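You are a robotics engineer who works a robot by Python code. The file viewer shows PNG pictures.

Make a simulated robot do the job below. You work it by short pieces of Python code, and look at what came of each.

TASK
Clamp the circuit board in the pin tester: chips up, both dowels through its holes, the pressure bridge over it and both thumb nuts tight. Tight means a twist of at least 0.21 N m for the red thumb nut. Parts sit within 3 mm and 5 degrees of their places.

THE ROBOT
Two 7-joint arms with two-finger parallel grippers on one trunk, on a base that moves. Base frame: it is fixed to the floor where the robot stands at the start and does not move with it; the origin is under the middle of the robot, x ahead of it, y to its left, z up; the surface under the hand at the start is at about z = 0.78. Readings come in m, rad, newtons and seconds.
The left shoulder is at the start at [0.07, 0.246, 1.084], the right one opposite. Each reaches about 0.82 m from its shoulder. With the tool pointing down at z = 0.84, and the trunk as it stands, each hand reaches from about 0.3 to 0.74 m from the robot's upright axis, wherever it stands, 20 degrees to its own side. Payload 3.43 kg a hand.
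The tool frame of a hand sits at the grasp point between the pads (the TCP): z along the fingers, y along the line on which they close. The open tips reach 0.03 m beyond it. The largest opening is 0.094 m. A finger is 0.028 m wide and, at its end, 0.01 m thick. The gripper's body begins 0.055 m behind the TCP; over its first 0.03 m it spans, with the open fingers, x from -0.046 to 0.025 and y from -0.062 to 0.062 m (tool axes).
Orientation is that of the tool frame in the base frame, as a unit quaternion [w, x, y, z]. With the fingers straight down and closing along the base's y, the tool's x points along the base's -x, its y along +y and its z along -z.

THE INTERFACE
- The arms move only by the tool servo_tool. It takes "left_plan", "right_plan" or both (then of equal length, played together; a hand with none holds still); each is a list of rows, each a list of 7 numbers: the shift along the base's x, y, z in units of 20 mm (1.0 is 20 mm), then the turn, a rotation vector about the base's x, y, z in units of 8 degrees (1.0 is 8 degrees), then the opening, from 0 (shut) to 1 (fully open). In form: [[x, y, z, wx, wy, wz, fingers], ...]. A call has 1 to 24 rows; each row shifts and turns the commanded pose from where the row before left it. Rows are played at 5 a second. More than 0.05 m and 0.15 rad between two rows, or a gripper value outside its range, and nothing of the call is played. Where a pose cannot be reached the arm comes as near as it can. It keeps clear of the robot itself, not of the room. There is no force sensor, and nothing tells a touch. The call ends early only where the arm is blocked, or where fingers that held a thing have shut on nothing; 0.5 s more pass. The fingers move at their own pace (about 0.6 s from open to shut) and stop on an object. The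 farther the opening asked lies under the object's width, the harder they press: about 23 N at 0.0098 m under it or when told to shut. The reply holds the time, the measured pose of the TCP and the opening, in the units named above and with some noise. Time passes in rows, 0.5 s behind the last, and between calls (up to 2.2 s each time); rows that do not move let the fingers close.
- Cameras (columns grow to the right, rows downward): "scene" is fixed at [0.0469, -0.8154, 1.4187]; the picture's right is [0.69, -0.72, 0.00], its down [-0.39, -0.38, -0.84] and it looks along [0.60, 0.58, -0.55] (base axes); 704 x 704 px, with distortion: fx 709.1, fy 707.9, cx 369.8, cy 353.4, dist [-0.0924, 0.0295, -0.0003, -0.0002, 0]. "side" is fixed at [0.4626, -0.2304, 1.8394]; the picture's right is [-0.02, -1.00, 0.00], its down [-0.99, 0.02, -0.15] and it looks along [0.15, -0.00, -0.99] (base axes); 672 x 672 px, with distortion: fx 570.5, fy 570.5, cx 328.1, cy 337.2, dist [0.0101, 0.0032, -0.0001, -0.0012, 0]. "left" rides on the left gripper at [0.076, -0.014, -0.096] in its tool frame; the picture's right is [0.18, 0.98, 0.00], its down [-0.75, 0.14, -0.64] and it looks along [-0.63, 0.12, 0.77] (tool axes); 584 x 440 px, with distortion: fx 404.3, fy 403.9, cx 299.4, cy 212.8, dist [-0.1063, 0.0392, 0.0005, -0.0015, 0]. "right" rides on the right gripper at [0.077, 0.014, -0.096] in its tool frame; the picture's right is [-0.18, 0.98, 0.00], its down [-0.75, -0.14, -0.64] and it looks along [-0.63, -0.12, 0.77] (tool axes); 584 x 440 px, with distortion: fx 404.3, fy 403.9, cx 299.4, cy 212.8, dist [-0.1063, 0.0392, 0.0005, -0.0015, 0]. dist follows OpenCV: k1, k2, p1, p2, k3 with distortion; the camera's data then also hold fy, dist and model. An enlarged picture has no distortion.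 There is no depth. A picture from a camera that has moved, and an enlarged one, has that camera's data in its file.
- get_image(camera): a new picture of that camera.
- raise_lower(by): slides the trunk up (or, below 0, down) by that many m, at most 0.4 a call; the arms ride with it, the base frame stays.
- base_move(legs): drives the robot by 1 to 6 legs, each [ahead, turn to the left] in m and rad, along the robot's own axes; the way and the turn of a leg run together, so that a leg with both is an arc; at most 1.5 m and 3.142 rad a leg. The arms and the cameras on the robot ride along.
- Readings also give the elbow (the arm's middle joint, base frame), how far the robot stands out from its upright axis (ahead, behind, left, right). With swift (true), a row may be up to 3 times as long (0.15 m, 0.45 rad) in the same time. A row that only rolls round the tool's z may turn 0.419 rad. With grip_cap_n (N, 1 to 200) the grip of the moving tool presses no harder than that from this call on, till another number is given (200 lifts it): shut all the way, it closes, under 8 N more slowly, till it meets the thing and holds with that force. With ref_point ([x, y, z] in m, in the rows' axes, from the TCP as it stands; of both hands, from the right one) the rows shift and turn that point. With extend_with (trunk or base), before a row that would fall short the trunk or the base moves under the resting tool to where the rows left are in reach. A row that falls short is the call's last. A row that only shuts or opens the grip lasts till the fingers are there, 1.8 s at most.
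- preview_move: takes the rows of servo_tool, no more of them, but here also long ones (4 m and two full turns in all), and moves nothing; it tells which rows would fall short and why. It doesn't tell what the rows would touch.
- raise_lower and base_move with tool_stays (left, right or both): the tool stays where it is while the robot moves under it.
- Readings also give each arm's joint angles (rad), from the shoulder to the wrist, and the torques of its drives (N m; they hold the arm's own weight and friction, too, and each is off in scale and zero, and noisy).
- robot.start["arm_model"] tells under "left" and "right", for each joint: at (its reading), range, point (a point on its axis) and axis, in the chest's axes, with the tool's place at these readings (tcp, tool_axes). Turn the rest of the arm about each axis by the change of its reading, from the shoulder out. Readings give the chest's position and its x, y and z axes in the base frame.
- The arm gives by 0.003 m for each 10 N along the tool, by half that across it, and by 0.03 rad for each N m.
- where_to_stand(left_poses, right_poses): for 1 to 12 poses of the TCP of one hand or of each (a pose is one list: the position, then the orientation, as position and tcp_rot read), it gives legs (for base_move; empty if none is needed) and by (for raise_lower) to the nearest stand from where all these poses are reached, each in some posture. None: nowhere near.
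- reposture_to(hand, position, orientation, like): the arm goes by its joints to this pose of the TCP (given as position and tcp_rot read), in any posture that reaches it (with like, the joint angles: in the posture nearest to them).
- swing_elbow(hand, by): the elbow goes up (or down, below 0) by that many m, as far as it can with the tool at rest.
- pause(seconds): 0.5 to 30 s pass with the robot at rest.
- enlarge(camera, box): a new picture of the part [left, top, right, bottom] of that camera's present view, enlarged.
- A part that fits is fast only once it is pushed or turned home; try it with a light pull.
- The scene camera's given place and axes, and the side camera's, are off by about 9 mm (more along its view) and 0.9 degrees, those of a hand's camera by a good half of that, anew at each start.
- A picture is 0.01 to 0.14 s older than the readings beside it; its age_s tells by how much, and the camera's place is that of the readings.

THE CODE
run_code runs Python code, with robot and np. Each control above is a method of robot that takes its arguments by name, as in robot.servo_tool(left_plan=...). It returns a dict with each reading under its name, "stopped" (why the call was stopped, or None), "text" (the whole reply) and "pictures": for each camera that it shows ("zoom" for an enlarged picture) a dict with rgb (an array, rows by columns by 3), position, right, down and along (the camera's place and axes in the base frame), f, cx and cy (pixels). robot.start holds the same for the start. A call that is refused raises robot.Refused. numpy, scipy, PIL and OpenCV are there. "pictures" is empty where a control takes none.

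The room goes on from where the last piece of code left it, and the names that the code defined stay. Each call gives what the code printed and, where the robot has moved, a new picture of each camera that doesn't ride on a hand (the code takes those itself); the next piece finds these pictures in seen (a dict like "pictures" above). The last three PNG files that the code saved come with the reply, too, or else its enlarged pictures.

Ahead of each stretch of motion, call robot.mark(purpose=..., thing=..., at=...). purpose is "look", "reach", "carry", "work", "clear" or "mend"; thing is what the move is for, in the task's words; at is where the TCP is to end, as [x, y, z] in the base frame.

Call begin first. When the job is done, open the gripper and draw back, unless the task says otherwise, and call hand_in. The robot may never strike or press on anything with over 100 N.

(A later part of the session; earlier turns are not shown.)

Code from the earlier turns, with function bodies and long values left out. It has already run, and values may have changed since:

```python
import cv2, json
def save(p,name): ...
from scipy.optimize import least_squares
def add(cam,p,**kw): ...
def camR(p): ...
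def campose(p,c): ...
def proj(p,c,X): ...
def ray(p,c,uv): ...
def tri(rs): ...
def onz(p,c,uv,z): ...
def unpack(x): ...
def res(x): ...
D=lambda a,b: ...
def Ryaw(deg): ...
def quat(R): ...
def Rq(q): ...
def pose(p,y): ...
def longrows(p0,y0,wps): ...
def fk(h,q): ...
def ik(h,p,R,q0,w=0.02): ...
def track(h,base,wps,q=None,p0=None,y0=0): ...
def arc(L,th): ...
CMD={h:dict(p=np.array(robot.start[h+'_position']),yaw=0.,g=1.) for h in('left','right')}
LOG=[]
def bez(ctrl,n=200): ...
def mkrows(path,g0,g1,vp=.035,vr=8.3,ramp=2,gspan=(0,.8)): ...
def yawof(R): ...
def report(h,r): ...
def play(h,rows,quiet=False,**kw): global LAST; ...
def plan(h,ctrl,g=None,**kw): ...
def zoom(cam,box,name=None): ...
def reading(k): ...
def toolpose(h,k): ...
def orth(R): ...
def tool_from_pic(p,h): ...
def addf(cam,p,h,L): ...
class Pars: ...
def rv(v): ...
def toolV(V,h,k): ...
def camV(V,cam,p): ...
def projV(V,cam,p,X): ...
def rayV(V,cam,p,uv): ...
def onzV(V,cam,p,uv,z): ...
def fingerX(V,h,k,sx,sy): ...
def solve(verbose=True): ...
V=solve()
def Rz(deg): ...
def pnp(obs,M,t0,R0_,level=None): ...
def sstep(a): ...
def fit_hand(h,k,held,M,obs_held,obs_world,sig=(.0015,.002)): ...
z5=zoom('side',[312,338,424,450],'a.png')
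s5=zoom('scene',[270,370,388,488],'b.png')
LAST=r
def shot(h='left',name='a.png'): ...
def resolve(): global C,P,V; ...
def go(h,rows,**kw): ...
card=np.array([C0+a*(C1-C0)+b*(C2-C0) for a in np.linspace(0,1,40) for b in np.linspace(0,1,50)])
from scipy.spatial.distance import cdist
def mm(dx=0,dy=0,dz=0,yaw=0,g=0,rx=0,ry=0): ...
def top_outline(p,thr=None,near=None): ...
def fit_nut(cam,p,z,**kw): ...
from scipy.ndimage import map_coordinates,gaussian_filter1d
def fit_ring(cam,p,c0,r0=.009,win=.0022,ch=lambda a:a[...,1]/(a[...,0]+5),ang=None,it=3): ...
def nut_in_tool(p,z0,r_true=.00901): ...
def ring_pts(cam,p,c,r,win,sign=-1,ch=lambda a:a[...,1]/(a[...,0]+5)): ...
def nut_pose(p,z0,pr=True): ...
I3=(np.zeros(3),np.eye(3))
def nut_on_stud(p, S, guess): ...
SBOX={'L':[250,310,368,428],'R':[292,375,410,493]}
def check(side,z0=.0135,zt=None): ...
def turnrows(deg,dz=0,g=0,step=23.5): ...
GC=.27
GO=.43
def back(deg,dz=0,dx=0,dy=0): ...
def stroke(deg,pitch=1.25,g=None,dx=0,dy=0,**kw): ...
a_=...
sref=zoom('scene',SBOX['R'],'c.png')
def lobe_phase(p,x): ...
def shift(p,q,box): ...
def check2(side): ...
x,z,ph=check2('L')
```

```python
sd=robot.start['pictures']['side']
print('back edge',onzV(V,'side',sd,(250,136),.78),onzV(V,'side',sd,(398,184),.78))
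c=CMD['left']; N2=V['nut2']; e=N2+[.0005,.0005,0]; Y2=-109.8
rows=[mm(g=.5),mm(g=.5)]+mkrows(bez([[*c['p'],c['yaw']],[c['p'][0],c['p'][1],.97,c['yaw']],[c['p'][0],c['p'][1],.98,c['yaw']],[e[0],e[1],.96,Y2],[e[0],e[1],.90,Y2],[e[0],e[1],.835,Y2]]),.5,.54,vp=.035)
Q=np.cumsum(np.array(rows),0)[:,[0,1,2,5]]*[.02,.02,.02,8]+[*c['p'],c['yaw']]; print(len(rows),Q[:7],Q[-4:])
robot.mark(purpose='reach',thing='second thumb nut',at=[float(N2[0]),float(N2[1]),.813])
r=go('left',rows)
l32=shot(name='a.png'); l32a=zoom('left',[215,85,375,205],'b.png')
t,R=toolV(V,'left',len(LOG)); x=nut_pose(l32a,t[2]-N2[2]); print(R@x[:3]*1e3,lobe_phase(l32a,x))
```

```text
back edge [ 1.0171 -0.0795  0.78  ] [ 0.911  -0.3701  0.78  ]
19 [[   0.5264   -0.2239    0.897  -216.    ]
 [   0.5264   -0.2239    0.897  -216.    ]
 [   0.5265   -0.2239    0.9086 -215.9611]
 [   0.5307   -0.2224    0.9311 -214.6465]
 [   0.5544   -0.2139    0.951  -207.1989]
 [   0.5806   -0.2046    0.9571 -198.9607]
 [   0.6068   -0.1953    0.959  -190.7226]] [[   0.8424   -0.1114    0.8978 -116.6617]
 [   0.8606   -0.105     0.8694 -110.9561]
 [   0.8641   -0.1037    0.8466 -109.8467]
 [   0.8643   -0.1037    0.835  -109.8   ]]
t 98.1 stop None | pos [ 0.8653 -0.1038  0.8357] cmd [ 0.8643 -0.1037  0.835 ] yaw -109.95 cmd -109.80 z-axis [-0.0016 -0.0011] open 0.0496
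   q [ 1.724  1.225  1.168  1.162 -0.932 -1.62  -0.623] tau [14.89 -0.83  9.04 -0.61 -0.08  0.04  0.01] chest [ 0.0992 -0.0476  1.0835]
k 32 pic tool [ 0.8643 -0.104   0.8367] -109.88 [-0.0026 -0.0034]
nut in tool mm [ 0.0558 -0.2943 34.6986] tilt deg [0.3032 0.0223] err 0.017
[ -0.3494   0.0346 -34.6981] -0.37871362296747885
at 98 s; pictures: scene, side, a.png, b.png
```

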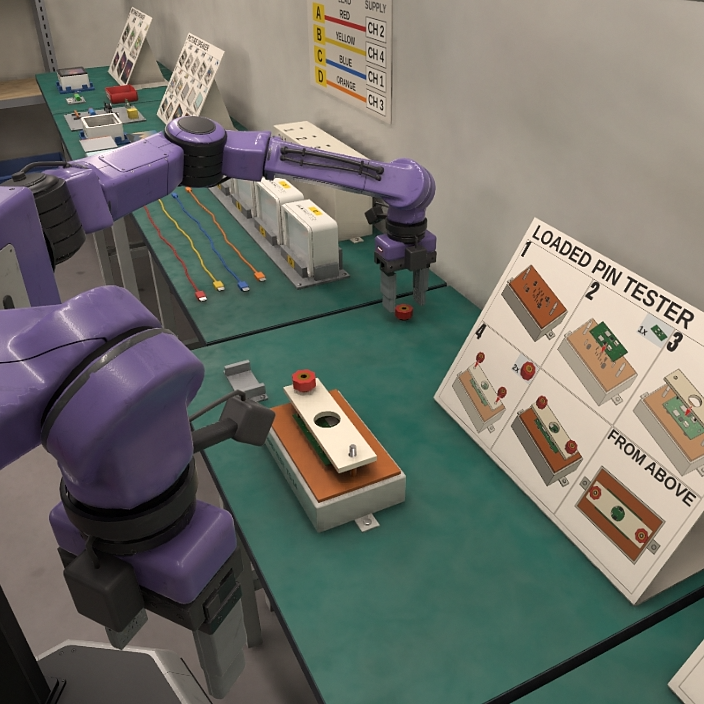

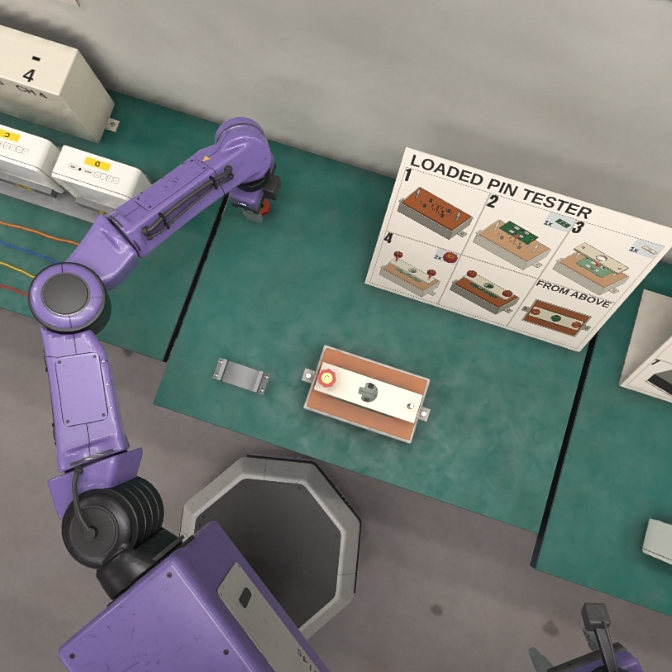

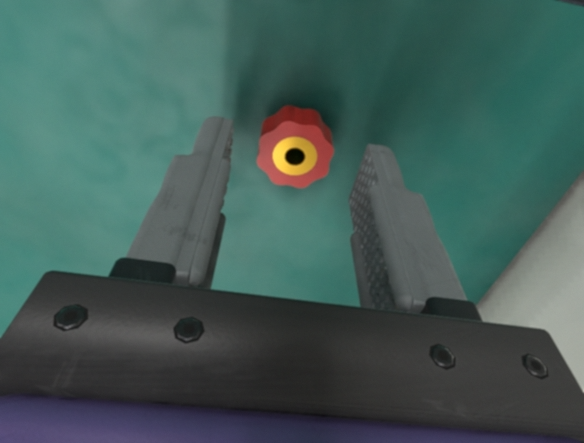

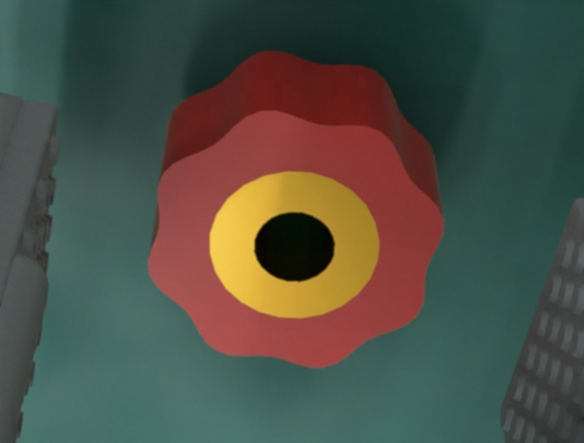

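```python
r=go('left',[mm(-.3,0,-5,g=.5),mm(0,0,-9,g=.45),mm(0,0,-5,g=.41),mm(0,0,-2,g=.41),mm(g=.35),mm(g=.29),mm(g=0),mm(g=0)])
l33=shot(name=None); l33a=zoom('left',[215,120,375,240],'b.png'); x=nut_pose(l33a,.0135); print(lobe_phase(l33a,x))
```

```text
t 100.5 stop None | pos [ 0.8647 -0.103   0.813 ] cmd [ 0.864  -0.1037  0.814 ] yaw -109.54 cmd -109.80 z-axis [-0.0044 -0.0007] open 0.0303
   q [ 1.684  1.208  1.147  1.141 -0.939 -1.55  -0.651] tau [14.72 -0.8   8.44 -1.35 -0.08  0.04  0.1 ] chest [ 0.0993 -0.0476  1.0835]
k 33 pic tool [ 0.8643 -0.1035  0.813 ] -109.55 [-0.0026 -0.0018]
nut in tool mm [-0.6364 -0.1727 12.088 ] tilt deg [ 0.2822 -0.0066] err 0.020
0.09264135035038712
at 101 s; pictures: scene, side, b.png
```

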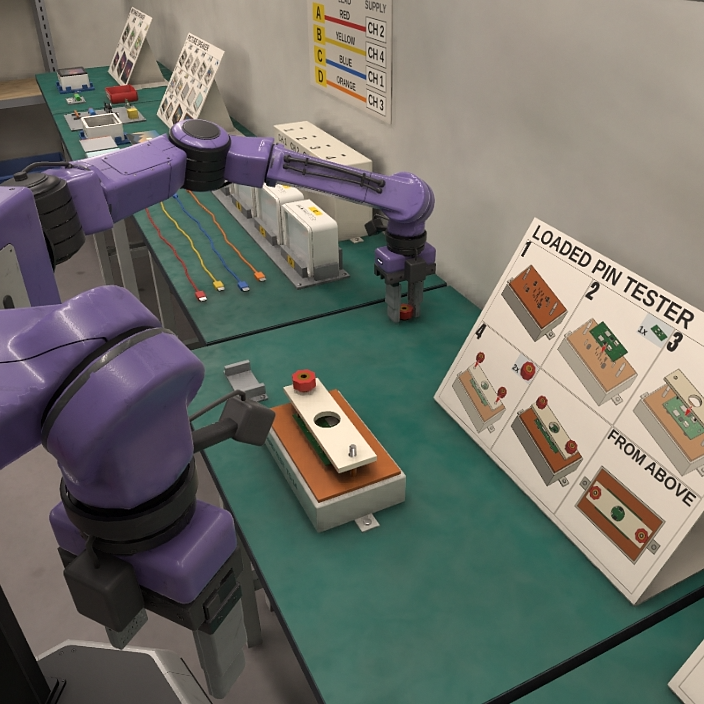

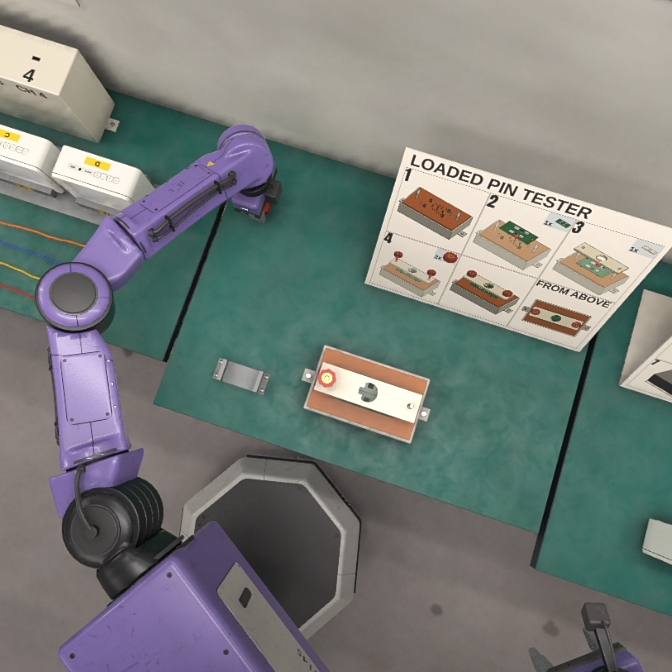

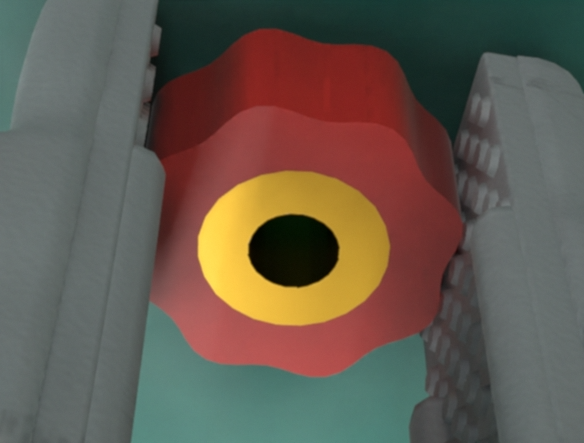

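```python
c=CMD['left']; sR=V['studR']; YR=20.
e=sR+np.array([.0002,.0005,0])
path=bez([[*c['p'],c['yaw']],[c['p'][0],c['p'][1],.92,c['yaw']],[.80,-.14,.96,c['yaw']+20],[e[0],e[1],.975,YR],[e[0],e[1],.9186,YR]],400)
d=np.diff(path,axis=0); S=np.concatenate([[0],np.cumsum(np.linalg.norm(d[:,:3],axis=1))])
w=np.array([.1,.2,.4,.65,.85]+[1]*16+[.8,.5,.25]); s=np.concatenate([[0],np.cumsum(w)])/w.sum()*S[-1]
Q=np.stack([np.interp(s,S,path[:,j]) for j in range(4)],1)
wy=np.array([0,0,0,.3,.7]+[1]*16+[.8,.5,.2]); Q[:,3]=c['yaw']+np.concatenate([[0],np.cumsum(wy)])/wy.sum()*(YR-c['yaw'])
rows=[[float(x) for x in (*(q[:3]/.02),0,0,q[3]/8,0)] for q in np.diff(Q,axis=0)]
print(np.round([min(cdist([q[:3]+Ryaw(q[3])@np.array(v)],card).min() for v in([.09,-.014,-.1],[0,0,-.19],[0,.06,-.06],[0,-.06,-.06])) for q in Q],2),Q[-3:])
robot.mark(purpose='carry',thing='second thumb nut',at=[float(sR[0]),float(sR[1]),.901])
r=go('left',rows)
l34=shot(name=None); l34a=zoom('left',[215,120,375,240]); l34b=zoom('left',[170,20,410,200],'b.png'); s34=zoom('scene',SBOX['R'],'c.png')
x=nut_pose(l34a,.0125)
for n in['GgFR','GgFL','pNR','boltR','GghF']: print(n,projV(V,'left',l34b,V[n]))
```

```text
[0.24 0.24 0.24 0.24 0.23 0.23 0.21 0.2  0.19 0.18 0.17 0.17 0.17 0.18 0.18 0.19 0.2  0.21 0.22 0.23 0.23 0.24 0.24 0.24 0.24] [[ 0.487  -0.3584  0.9335 15.0886]
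 [ 0.4782 -0.3645  0.925  18.5968]
 [ 0.4765 -0.3657  0.9186 20.    ]]
t 105.7 stop None | pos [ 0.4771 -0.366   0.9181] cmd [ 0.4765 -0.3657  0.9186] yaw 20.28 cmd 20.00 z-axis [-0.0007  0.0039] open 0.0303
   q [ 2.14   0.49   0.97   1.777 -0.702 -1.431  2.712] tau [16.78  1.97  7.98 -2.57  0.04  0.14  0.  ] chest [ 0.0991 -0.0478  1.0839]
k 34 pic tool [ 0.4763 -0.3668  0.9171] 20.09 [-0.0021  0.0061]
nut in tool mm [-0.6585 -0.1794 11.9061] tilt deg [ 0.3823 -0.0077] err 0.018
GgFR [375.4004 115.3007]
GgFL [152.9159 292.7608]
pNR [479.205  -83.6537]
boltR [199.0767 -12.0986]
GghF [313.148  271.1311]
at 106 s; pictures: scene, side, b.png, c.png
```

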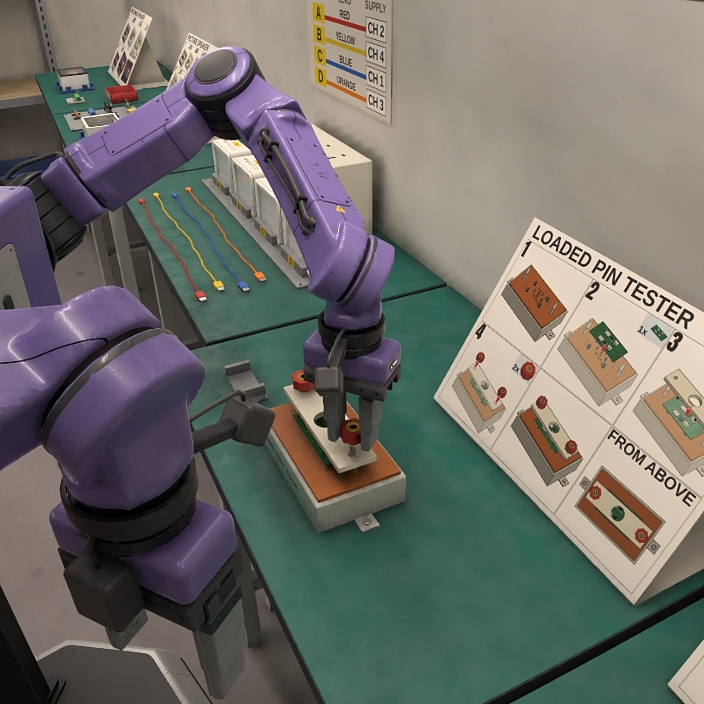

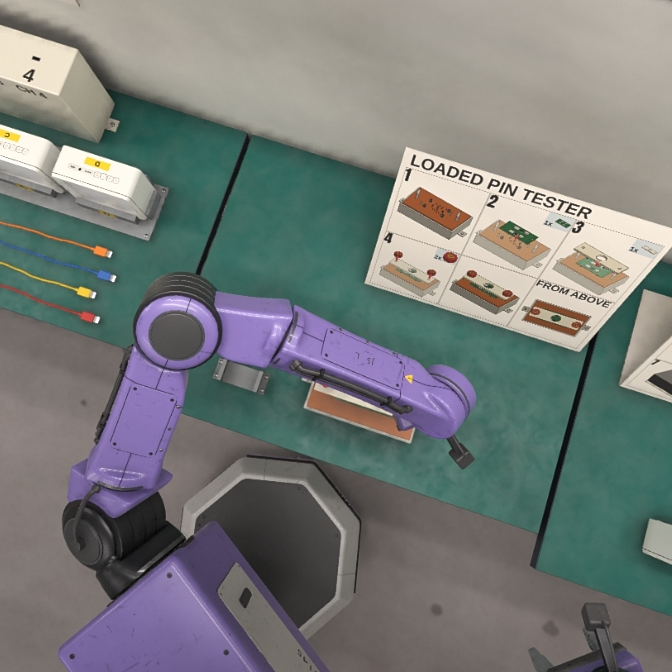

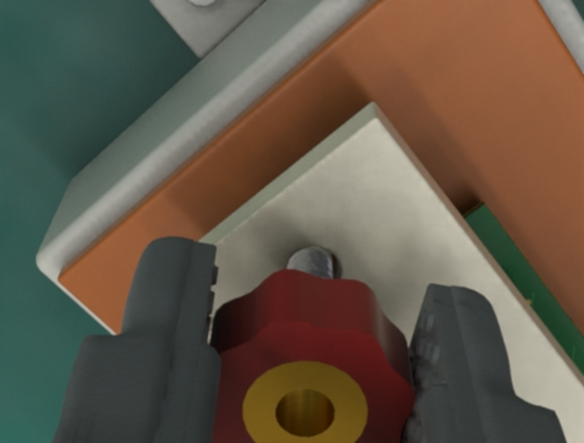

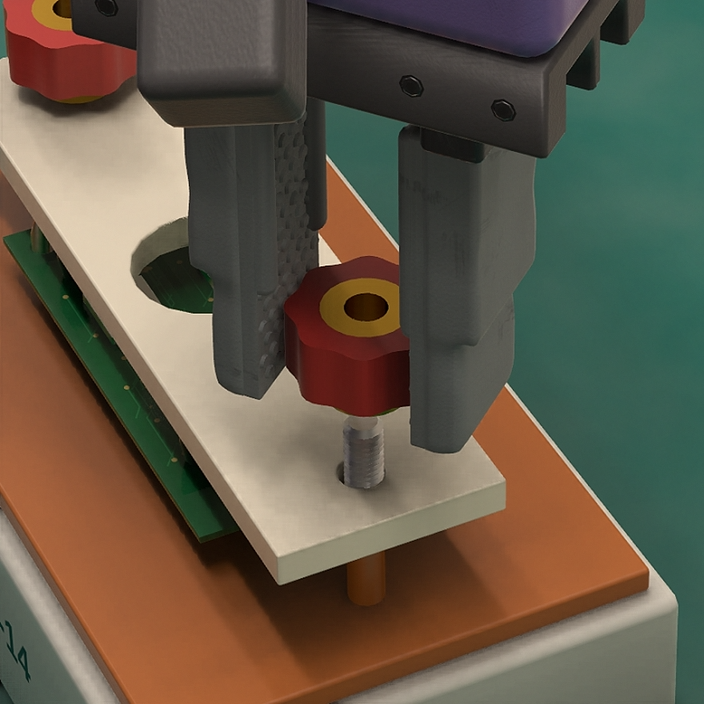

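```python
V['GgFR2']=V['GgFR']+[0,0,.00045]; V['BbFL']=tri([rayV(V,'side',z5,(486,481)),rayV(V,'scene',s5,(332,568))]); print(V['BbFL'])
NM={'top':np.array([-.00065,-.00018,.0120])}; NM['bot']=NM['top']+.02*np.array([.003,0,1])
t,R=fit_hand('left',34,I3,NM,[('scene',s34,'top',(366.5,307))],[('left',l34b,'GgFR2',(377,116.5)),('left',l34b,'pFR',(59.5,281)),('left',l34b,'BbFL',(484.5,204.5))])
print(t,(t+R@NM['top']-sR)*1e3,(t+R@NM['bot']-sR)*1e3,R[:,2],projV(V,'scene',s34,sR))
```

```text
[ 0.4567 -0.3384  0.8419]
d [-0.0002 -0.0006  0.0016  0.0002 -0.0011 -0.0001] res [-0.2 -0.4  1.   0.1 -0.5 -0.  -0.1 -0.3  0.2 -0.8 -0.5  0.7  0.2  0.7]
[ 0.4761 -0.3674  0.9187] [ 0.4719 -1.0812 29.251 ] [ 0.3957 -0.9758  9.2513] [-0.001   0.0063 -1.    ] [363.239  420.8258]
at 106 s; pictures: none, as the robot has not moved
```

```python
z0r=LAST['left_position'][2]
r=go('left',[mm(-.3,.6,-2.5),mm(-.1,.3,-3.5),mm(0,0,-3),mm(0,0,-2.5),mm(0,0,-2)])
x,z,a_,s_=check('R',.012)
if z-sR[2]<.0165 and abs(x[2]-.012)<.0006:
    rem=(z-sR[2])*1e3-10.7+.8
    r=go('left',[mm(dz=-rem*.35),mm(dz=-rem*.4),mm(dz=-rem*.25)])
    x,z,a_,s_=check('R',.012)
```

```text
t 107.1 stop None | pos [ 0.4761 -0.3653  0.9045] cmd [ 0.4761 -0.3648  0.9051] yaw 19.92 cmd 20.00 z-axis [-0.0046  0.0032] open 0.0303
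   q [ 2.124  0.489  0.956  1.787 -0.733 -1.396  2.707] tau [17.17  1.56  7.   -1.64  0.   -0.41  0.11] chest [ 0.099  -0.0481  1.084 ]
k 35 pic tool [ 0.4753 -0.3663  0.9061] 20.11 [-0.0017  0.0042]
nut in tool mm [-0.6546 -0.1932 11.9037] tilt deg [ 0.4002 -0.0067] err 0.018
nut top over stud tip 16.47 mm, gap to bridge 11.06 mm, side [-0.266   0.2576] r 9.01 err 0.03
t 108.0 stop None | pos [ 0.4759 -0.3661  0.8988] cmd [ 0.4761 -0.3648  0.8985] yaw 20.04 cmd 20.00 z-axis [0.0013 0.0043] open 0.0303
   q [ 2.117  0.482  0.949  1.784 -0.744 -1.382  2.705] tau [15.07  1.33  5.91 -1.08  0.37 -0.42  0.14] chest [ 0.0988 -0.0478  1.0841]
k 36 pic tool [ 0.4758 -0.3668  0.9005] 20.11 [0.001  0.0029]
nut in tool mm [-0.5102 -0.1647 12.1419] tilt deg [ 0.3814 -0.2411] err 0.018
nut top over stud tip 10.80 mm, gap to bridge 5.39 mm, side [-0.0641  0.0621] r 9.04 err 0.03
at 108 s; pictures: scene, side, a.png, b.png
```

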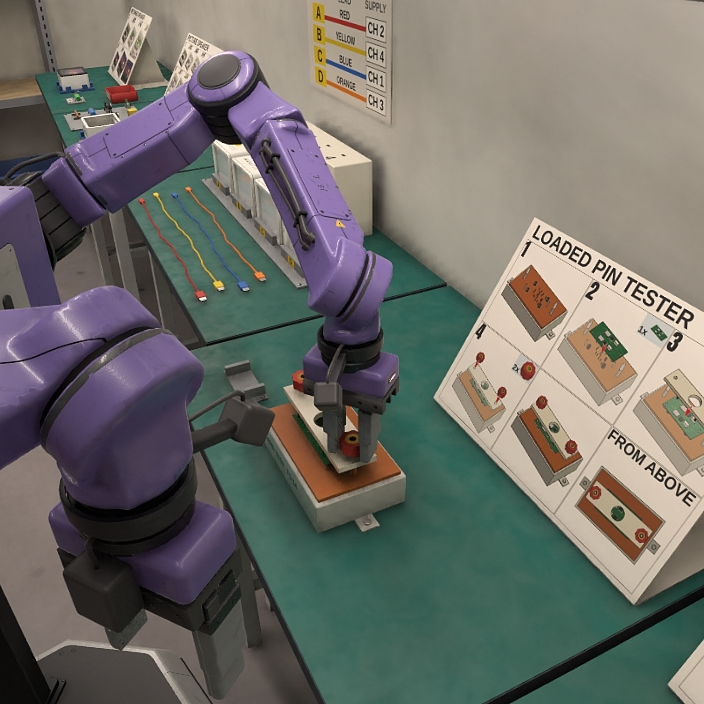

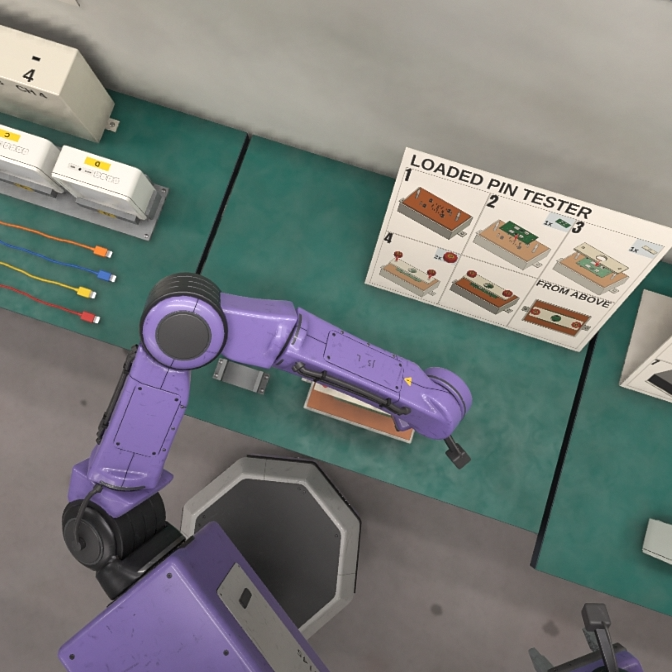

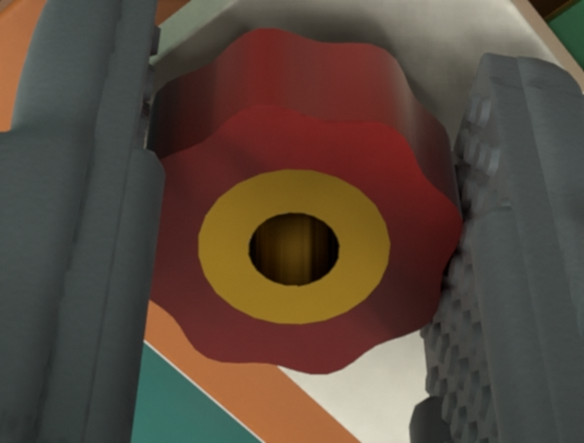

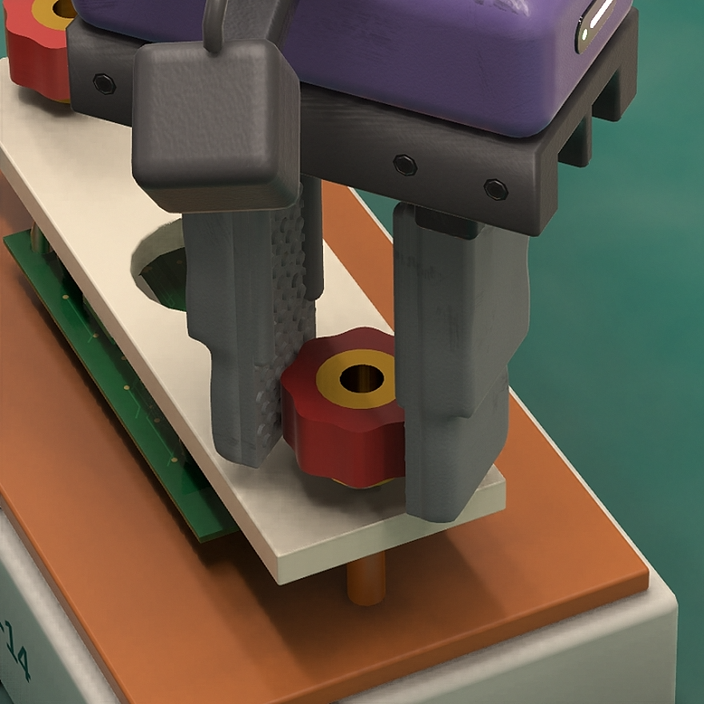

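```python
robot.mark(purpose='work',thing='second thumb nut',at=[float(sR[0]),float(sR[1]),.896])
r=go('left',turnrows(-315,-.8,0,step=21))
x,z,ph=check2('R')
```

```text
t 111.6 stop None | pos [ 0.4784 -0.3664  0.8986] cmd [ 0.4761 -0.3648  0.8977] yaw 65.35 cmd -295.00 z-axis [ 0.0032 -0.005 ] open 0.0303
   q [ 1.318  0.606  1.873  1.792 -0.976 -2.194 -2.327] tau [12.6   2.3   6.14  2.06  0.75 -0.11  0.06] chest [ 0.0994 -0.0486  1.0848]
k 37 pic tool [ 0.4759 -0.3662  0.8994] 65.39 [ 0.0025 -0.0059]
nut in tool mm [-0.4687 -0.1982 12.1676] tilt deg [-0.0004  0.1741] err 0.018
nut top over stud tip 9.70 mm, gap to bridge 4.29 mm, side [-0.0626  0.0607] r 9.01 err 0.03
   >> lobe phase -0.4, tau7 0.06, yaw lag 0.35, bridge end shift px [ 2.0963 26.2985]
at 112 s; pictures: scene, side, a.png, b.png, c.png
```

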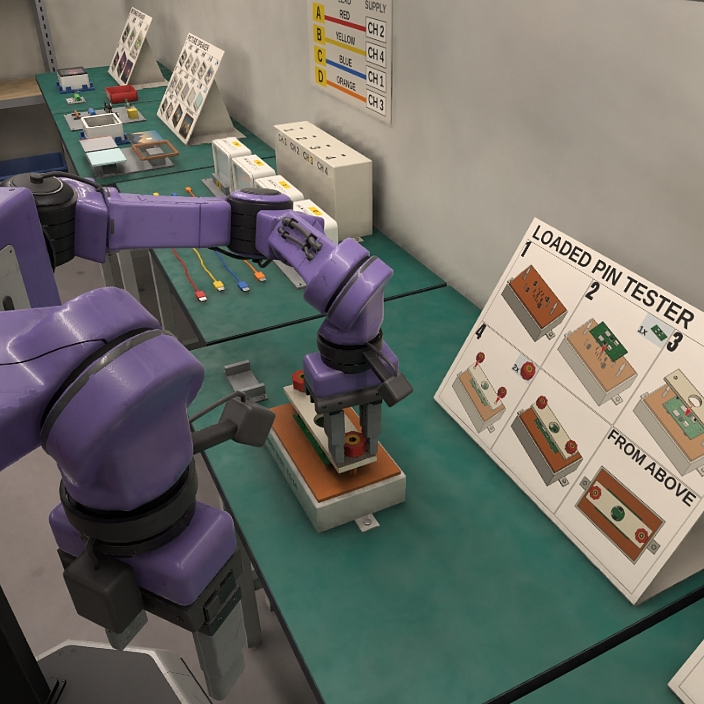

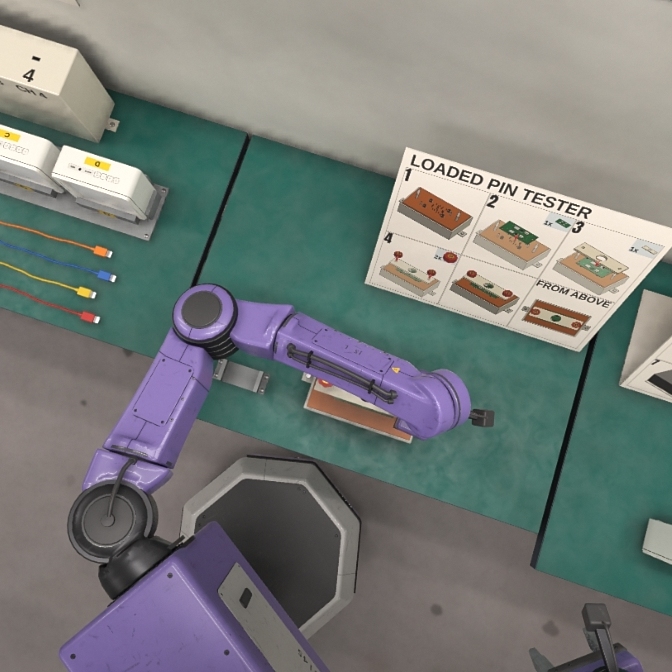

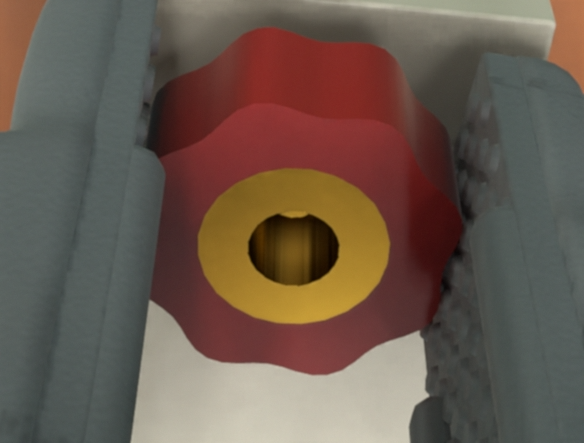

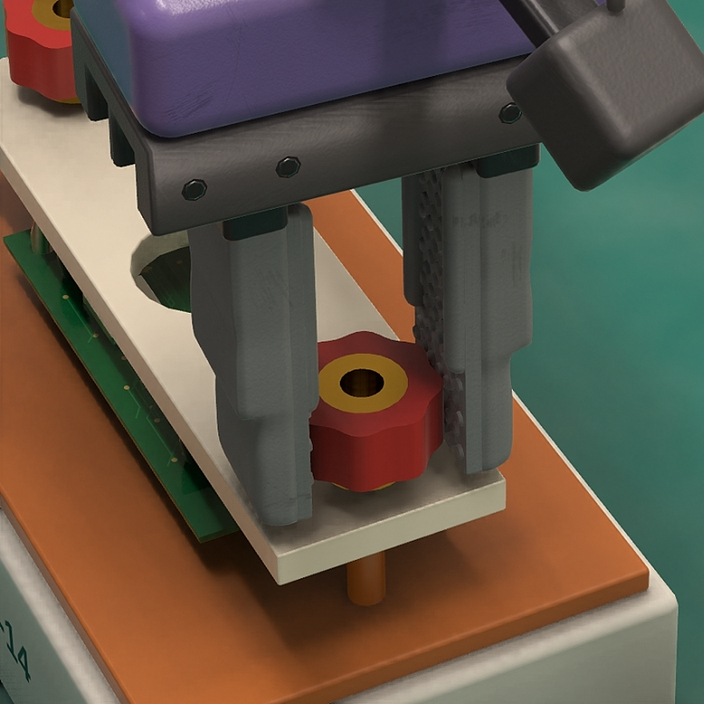

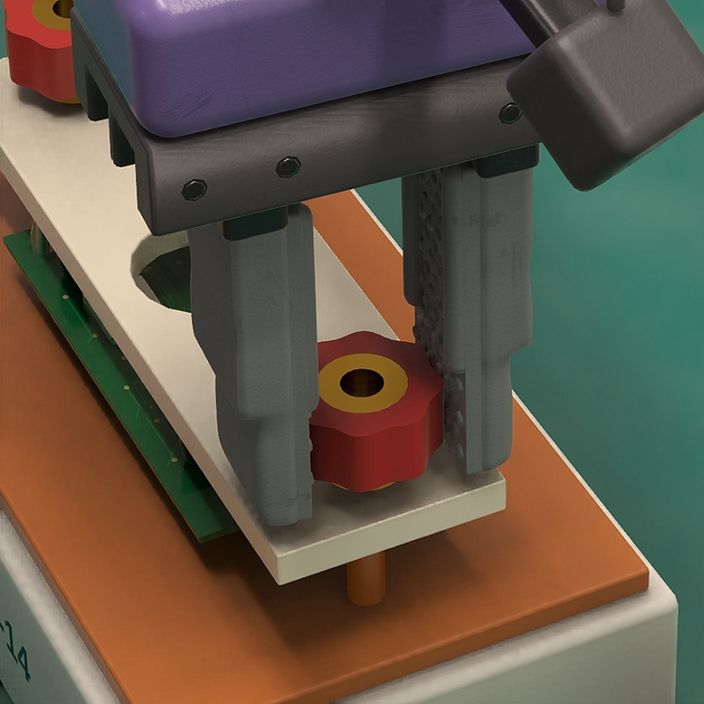

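```python
def edge_rows(q,cols=(295,340),rows=(562,600)):
    a=cv2.GaussianBlur(q['rgb'].astype(float),(0,0),.8); f=a[...,2]/(a[...,0]+5); out=[]
    for c_ in range(*cols):
        g=-np.gradient(gaussian_filter1d(f[rows[0]:rows[1],c_],1)); j=g.argmax(); w=np.clip(g[max(j-3,0):j+4],0,None); out.append(rows[0]+(np.arange(max(j-3,0),max(j-3,0)+len(w))@w)/w.sum())
    return np.mean(out)
def check2(side):
    x,z,a,s=check(side); ph=lobe_phase(a,x); q=s if side=='R' else zoom('scene',SBOX['R'],'c.png')
    dy=(yawof(Rq(LAST['left_tcp_rot']))-CMD['left']['yaw']+180)%360-180
    print('   >> lobe phase %.1f, tau7 %.2f, yaw lag %.2f, bridge right end up %.2f mm'%(ph,LAST['left_joint torques'][6],dy,(edge_rows(sref)-edge_rows(q))/3.85)); return x,z,ph
r=back(315,dz=2.0); x,z,ph=check2('R'); t,R=toolV(V,'left',len(LOG)); d=R@x[:3]*1e3; print(d); assert np.hypot(d[0],d[1])<2.5
r=stroke(315,dx=.5*d[0],dy=.5*d[1]); x,z,ph=check2('R')
for k in range(2):
    assert not r['stopped'] and abs(ph)<4
    r=back(315); assert not r['stopped']
    r=stroke(315); x,z,ph=check2('R')
```

```text
t 115.7 stop None | pos [ 0.4758 -0.365   0.8966] cmd [ 0.4761 -0.3648  0.8997] yaw 20.51 cmd 20.00 z-axis [0.0016 0.0023] open 0.0404
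   q [ 2.117  0.478  0.942  1.787 -0.75  -1.374  2.714] tau [17.62  0.5   8.02 -2.49  0.06  0.01  0.1 ] chest [ 0.0982 -0.0468  1.0853]
k 38 pic tool [ 0.4758 -0.3656  0.8983] 20.47 [0.0015 0.005 ]
nut in tool mm [-0.9216 -0.8326 10.3513] tilt deg [ 0.2388 -0.1432] err 0.019
nut top over stud tip 9.69 mm, gap to bridge 4.28 mm, side [-0.0496  0.0481] r 9.02 err 0.03
   >> lobe phase -0.5, tau7 0.10, yaw lag 0.51, bridge right end up 0.44 mm
[  1.1697  -0.4057 -10.3518]
t 120.0 stop None | pos [ 0.4777 -0.3663  0.8961] cmd [ 0.4767 -0.365   0.8986] yaw 65.00 cmd -295.00 z-axis [0.0034 0.0022] open 0.0309
   q [ 1.312  0.599  1.871  1.785 -0.976 -2.199 -2.33 ] tau [18.89  1.32  9.59  2.69  0.33 -0.14  0.09] chest [ 0.0982 -0.0479  1.0834]
k 39 pic tool [ 0.4751 -0.366   0.8967] 65.11 [0.0025 0.0021]
nut in tool mm [-0.6867 -0.1575 10.4893] tilt deg [0.1307 0.1017] err 0.016
nut top over stud tip 8.61 mm, gap to bridge 3.20 mm, side [-0.0554  0.0537] r 9.01 err 0.03
   >> lobe phase -1.2, tau7 0.09, yaw lag -0.00, bridge right end up 0.44 mm
t 124.0 stop None | pos [ 0.4768 -0.3655  0.8967] cmd [ 0.4767 -0.365   0.8986] yaw 20.28 cmd 20.00 z-axis [-0.0011  0.0059] open 0.0409
   q [ 2.11   0.48   0.944  1.782 -0.75  -1.377  2.705] tau [17.26  0.59  7.86 -2.88  0.15  0.12  0.11] chest [ 0.0985 -0.0461  1.0863]
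t 128.3 stop None | pos [ 0.4778 -0.3663  0.8944] cmd [ 0.4767 -0.365   0.8975] yaw 65.09 cmd -295.00 z-axis [-0.0006 -0.0028] open 0.0305
   q [ 1.311  0.604  1.869  1.791 -0.981 -2.19  -2.337] tau [16.66  0.26  8.93  2.45  0.51  0.14  0.06] chest [ 0.0989 -0.0463  1.0858]
k 41 pic tool [ 0.4767 -0.365   0.8952] 65.10 [ 0.0009 -0.0009]
nut in tool mm [ 0.311  -0.1617 10.7821] tilt deg [-0.064   0.1939] err 0.020
nut top over stud tip 7.50 mm, gap to bridge 2.09 mm, side [-0.0533  0.0516] r 9.03 err 0.03
   >> lobe phase -1.5, tau7 0.06, yaw lag 0.09, bridge right end up 0.44 mm
t 132.4 stop None | pos [ 0.4778 -0.3662  0.8948] cmd [ 0.4767 -0.365   0.8975] yaw 20.51 cmd 20.00 z-axis [0.0016 0.0023] open 0.0406
   q [ 2.108  0.482  0.949  1.784 -0.756 -1.381  2.716] tau [17.42  0.58  8.21 -2.36  0.12 -0.01  0.1 ] chest [ 0.1    -0.0475  1.0844]
t 136.7 stop None | pos [ 0.4768 -0.3644  0.8949] cmd [ 0.4767 -0.365   0.8965] yaw 64.93 cmd -295.00 z-axis [0.0017 0.0011] open 0.0306
   q [ 1.304  0.602  1.876  1.789 -0.979 -2.203 -2.332] tau [16.15  0.5   9.32  2.48  0.44  0.   -0.05] chest [ 0.1003 -0.0478  1.0844]
k 43 pic tool [ 0.4771 -0.365   0.8952] 65.00 [0.002  0.0033]
nut in tool mm [ 0.5843 -0.1746 10.9789] tilt deg [0.2958 0.153 ] err 0.020
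nut top over stud tip 6.42 mm, gap to bridge 1.01 mm, side [-0.0522  0.0506] r 9.00 err 0.03
   >> lobe phase -1.4, tau7 -0.05, yaw lag -0.07, bridge right end up 0.44 mm
at 137 s; pictures: scene, side, a.png, b.png
```

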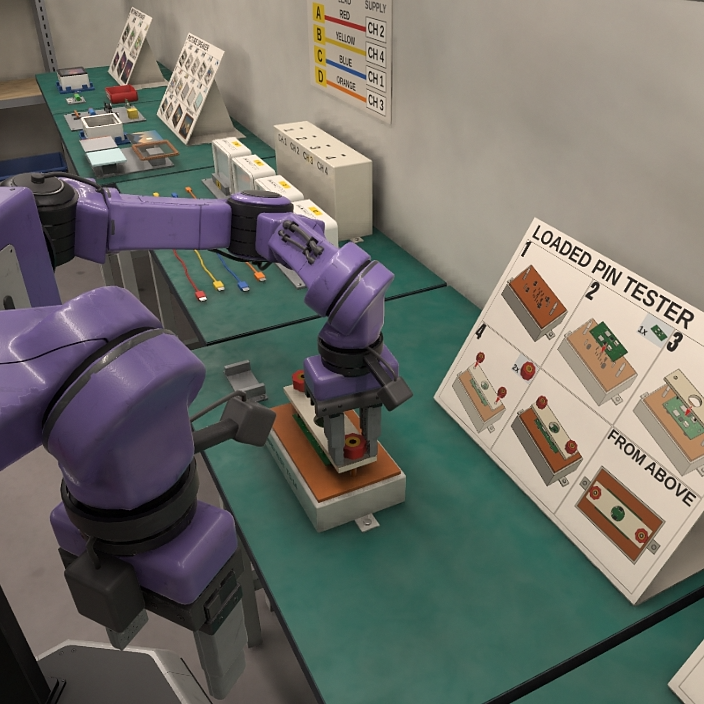

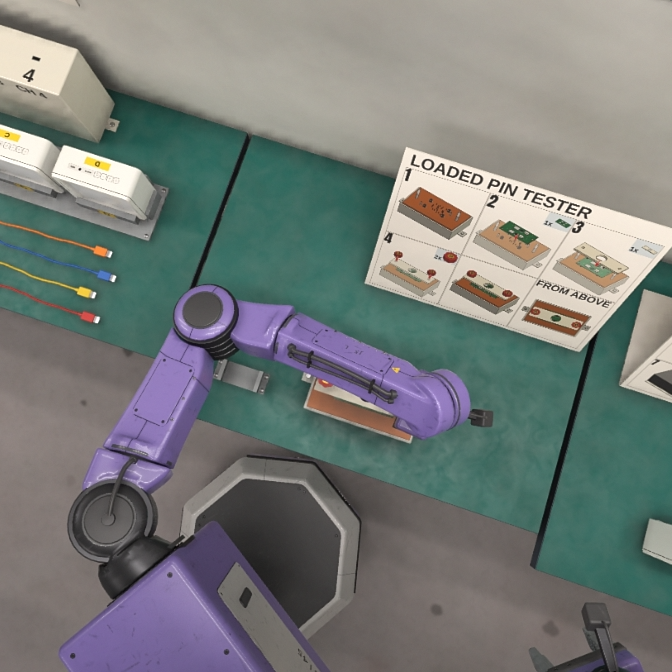

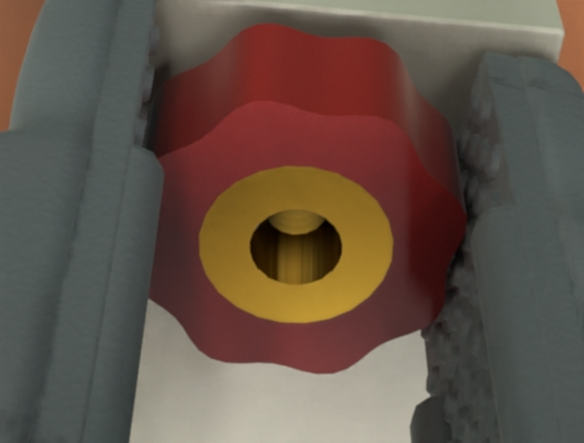

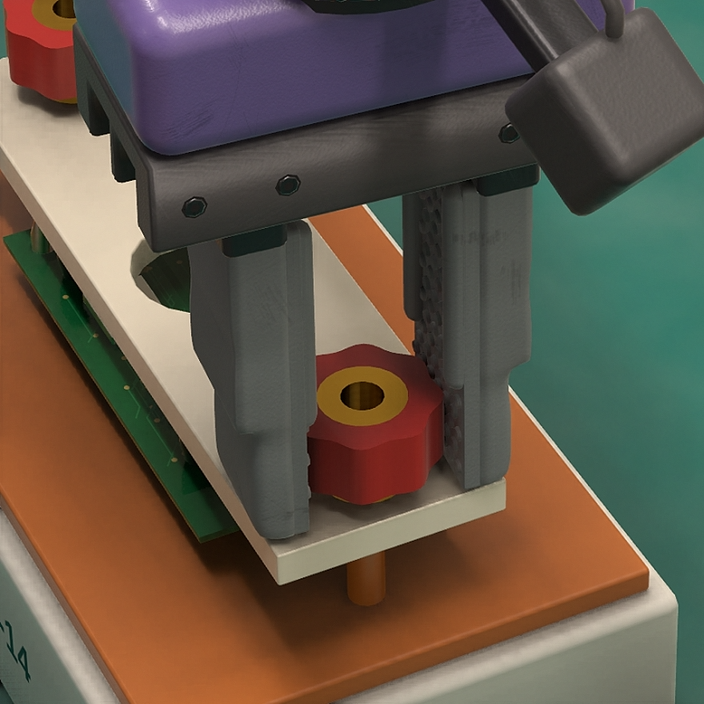

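```python
r=go('left',[mm(g=GO),mm(g=GO),mm(dz=2.5,g=GO)]+turnrows(315,0,GO)); x,z,ph=check2('R'); t,R=toolV(V,'left',len(LOG)); d=R@x[:3]*1e3; print(d)
assert x[2]>.0118
r=stroke(165,dx=.5*d[0],dy=.5*d[1],step=20); x,z,ph=check2('R')
```

```text
t 141.1 stop None | pos [ 0.4753 -0.3653  0.897 ] cmd [ 0.4767 -0.365   0.899 ] yaw 20.04 cmd 20.00 z-axis [0.0016 0.0023] open 0.0409
   q [ 2.103  0.489  0.956  1.787 -0.759 -1.386  2.714] tau [17.65  1.94  8.43 -2.2  -0.11  0.14  0.02] chest [ 0.0992 -0.0481  1.0854]
k 44 pic tool [ 0.4756 -0.366   0.897 ] 20.12 [0.0027 0.0061]
nut in tool mm [ 0.3555 -0.6775 13.1345] tilt deg [ 0.4528 -0.2575] err 0.020
nut top over stud tip 6.42 mm, gap to bridge 1.01 mm, side [-0.0454  0.044 ] r 9.00 err 0.03
   >> lobe phase -1.2, tau7 0.02, yaw lag 0.04, bridge right end up 0.44 mm
[ -0.0647  -0.6777 -13.1392]
t 144.3 stop None | pos [ 0.4766 -0.3661  0.8962] cmd [ 0.4766 -0.3653  0.8984] yaw -144.72 cmd -145.00 z-axis [0.0019 0.0006] open 0.0307
   q [ 1.681  0.628  1.449  1.787 -0.932 -1.808  0.094] tau [17.43  1.33 10.03 -0.65 -0.11 -0.16  0.03] chest [ 0.0994 -0.0487  1.0843]
k 45 pic tool [ 0.4764 -0.3661  0.8969] -144.71 [-0.0005 -0.0022]
nut in tool mm [ 0.6696 -0.1383 13.443 ] tilt deg [ 0.2265 -0.1011] err 0.019
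nut top over stud tip 5.85 mm, gap to bridge 0.45 mm, side [-0.0445  0.0432] r 9.01 err 0.03
   >> lobe phase -2.1, tau7 0.03, yaw lag 0.28, bridge right end up 0.06 mm
at 144 s; pictures: scene, side, a.png, b.png
```

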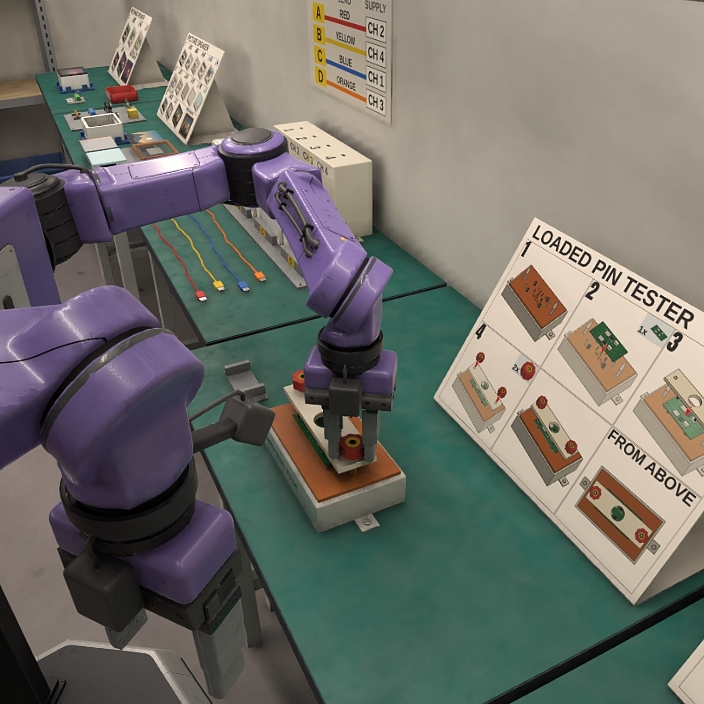

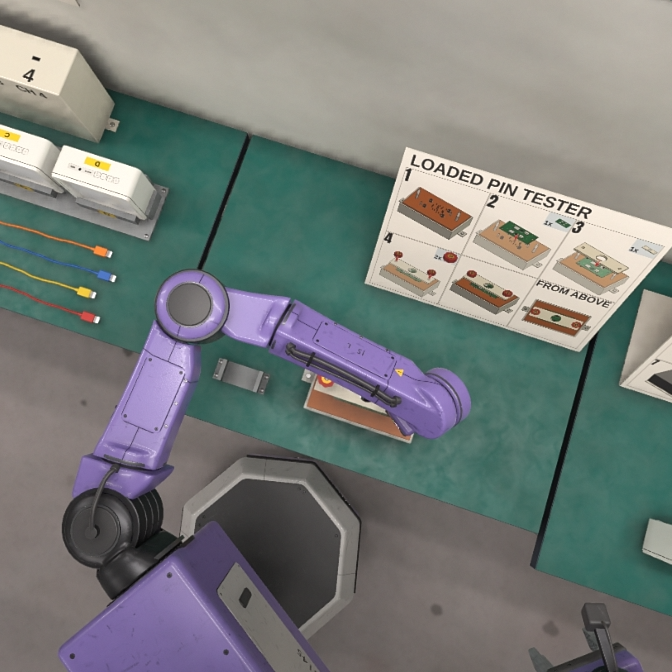

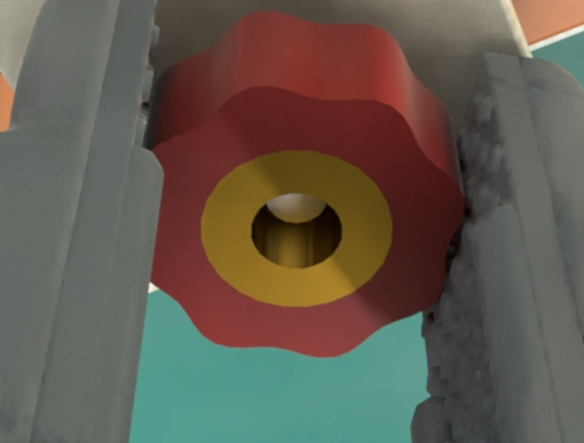

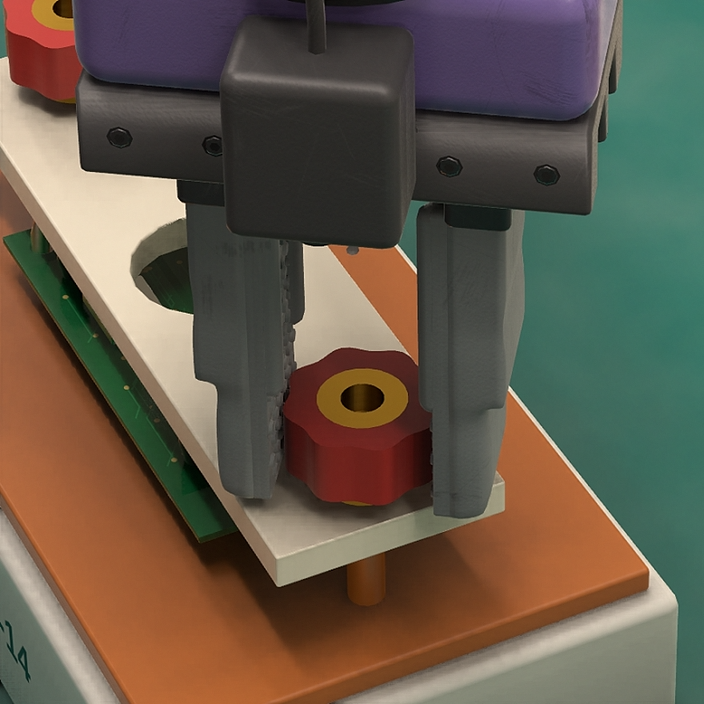

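```python
TZ=np.mean([l[2]['left_joint torques'][6] for l in LOG if l[0]!='left' or l[1]['g']>.35]); print('zero',TZ)
ph0=ph
for k in range(4):
    r=go('left',turnrows(-25,-.05,GC,step=13)); x,z,ph=check2('R')
    if r['stopped'] or TZ-r['left_joint torques'][6]>.13 or abs(ph-ph0)>3: break
```

```text
zero 0.05157894736842105
t 145.3 stop None | pos [ 0.4765 -0.3661  0.896 ] cmd [ 0.4766 -0.3653  0.8983] yaw -169.79 cmd -170.00 z-axis [ 0.0022 -0.0018] open 0.0307
   q [ 1.634  0.634  1.508  1.787 -0.937 -1.861 -0.314] tau [16.1   1.5   9.3  -0.19 -0.28 -0.19  0.  ] chest [ 0.0982 -0.0472  1.0839]
k 46 pic tool [ 0.477  -0.364   0.8972] -169.82 [ 0.0018 -0.0016]
nut in tool mm [ 0.7001 -0.1535 13.3874] tilt deg [ 0.327  -0.0693] err 0.020
nut top over stud tip 5.78 mm, gap to bridge 0.37 mm, side [-0.0423  0.041 ] r 9.02 err 0.04
   >> lobe phase -6.5, tau7 0.00, yaw lag 0.21, bridge right end up 0.00 mm
at 145 s; pictures: scene, side, a.png, b.png
```

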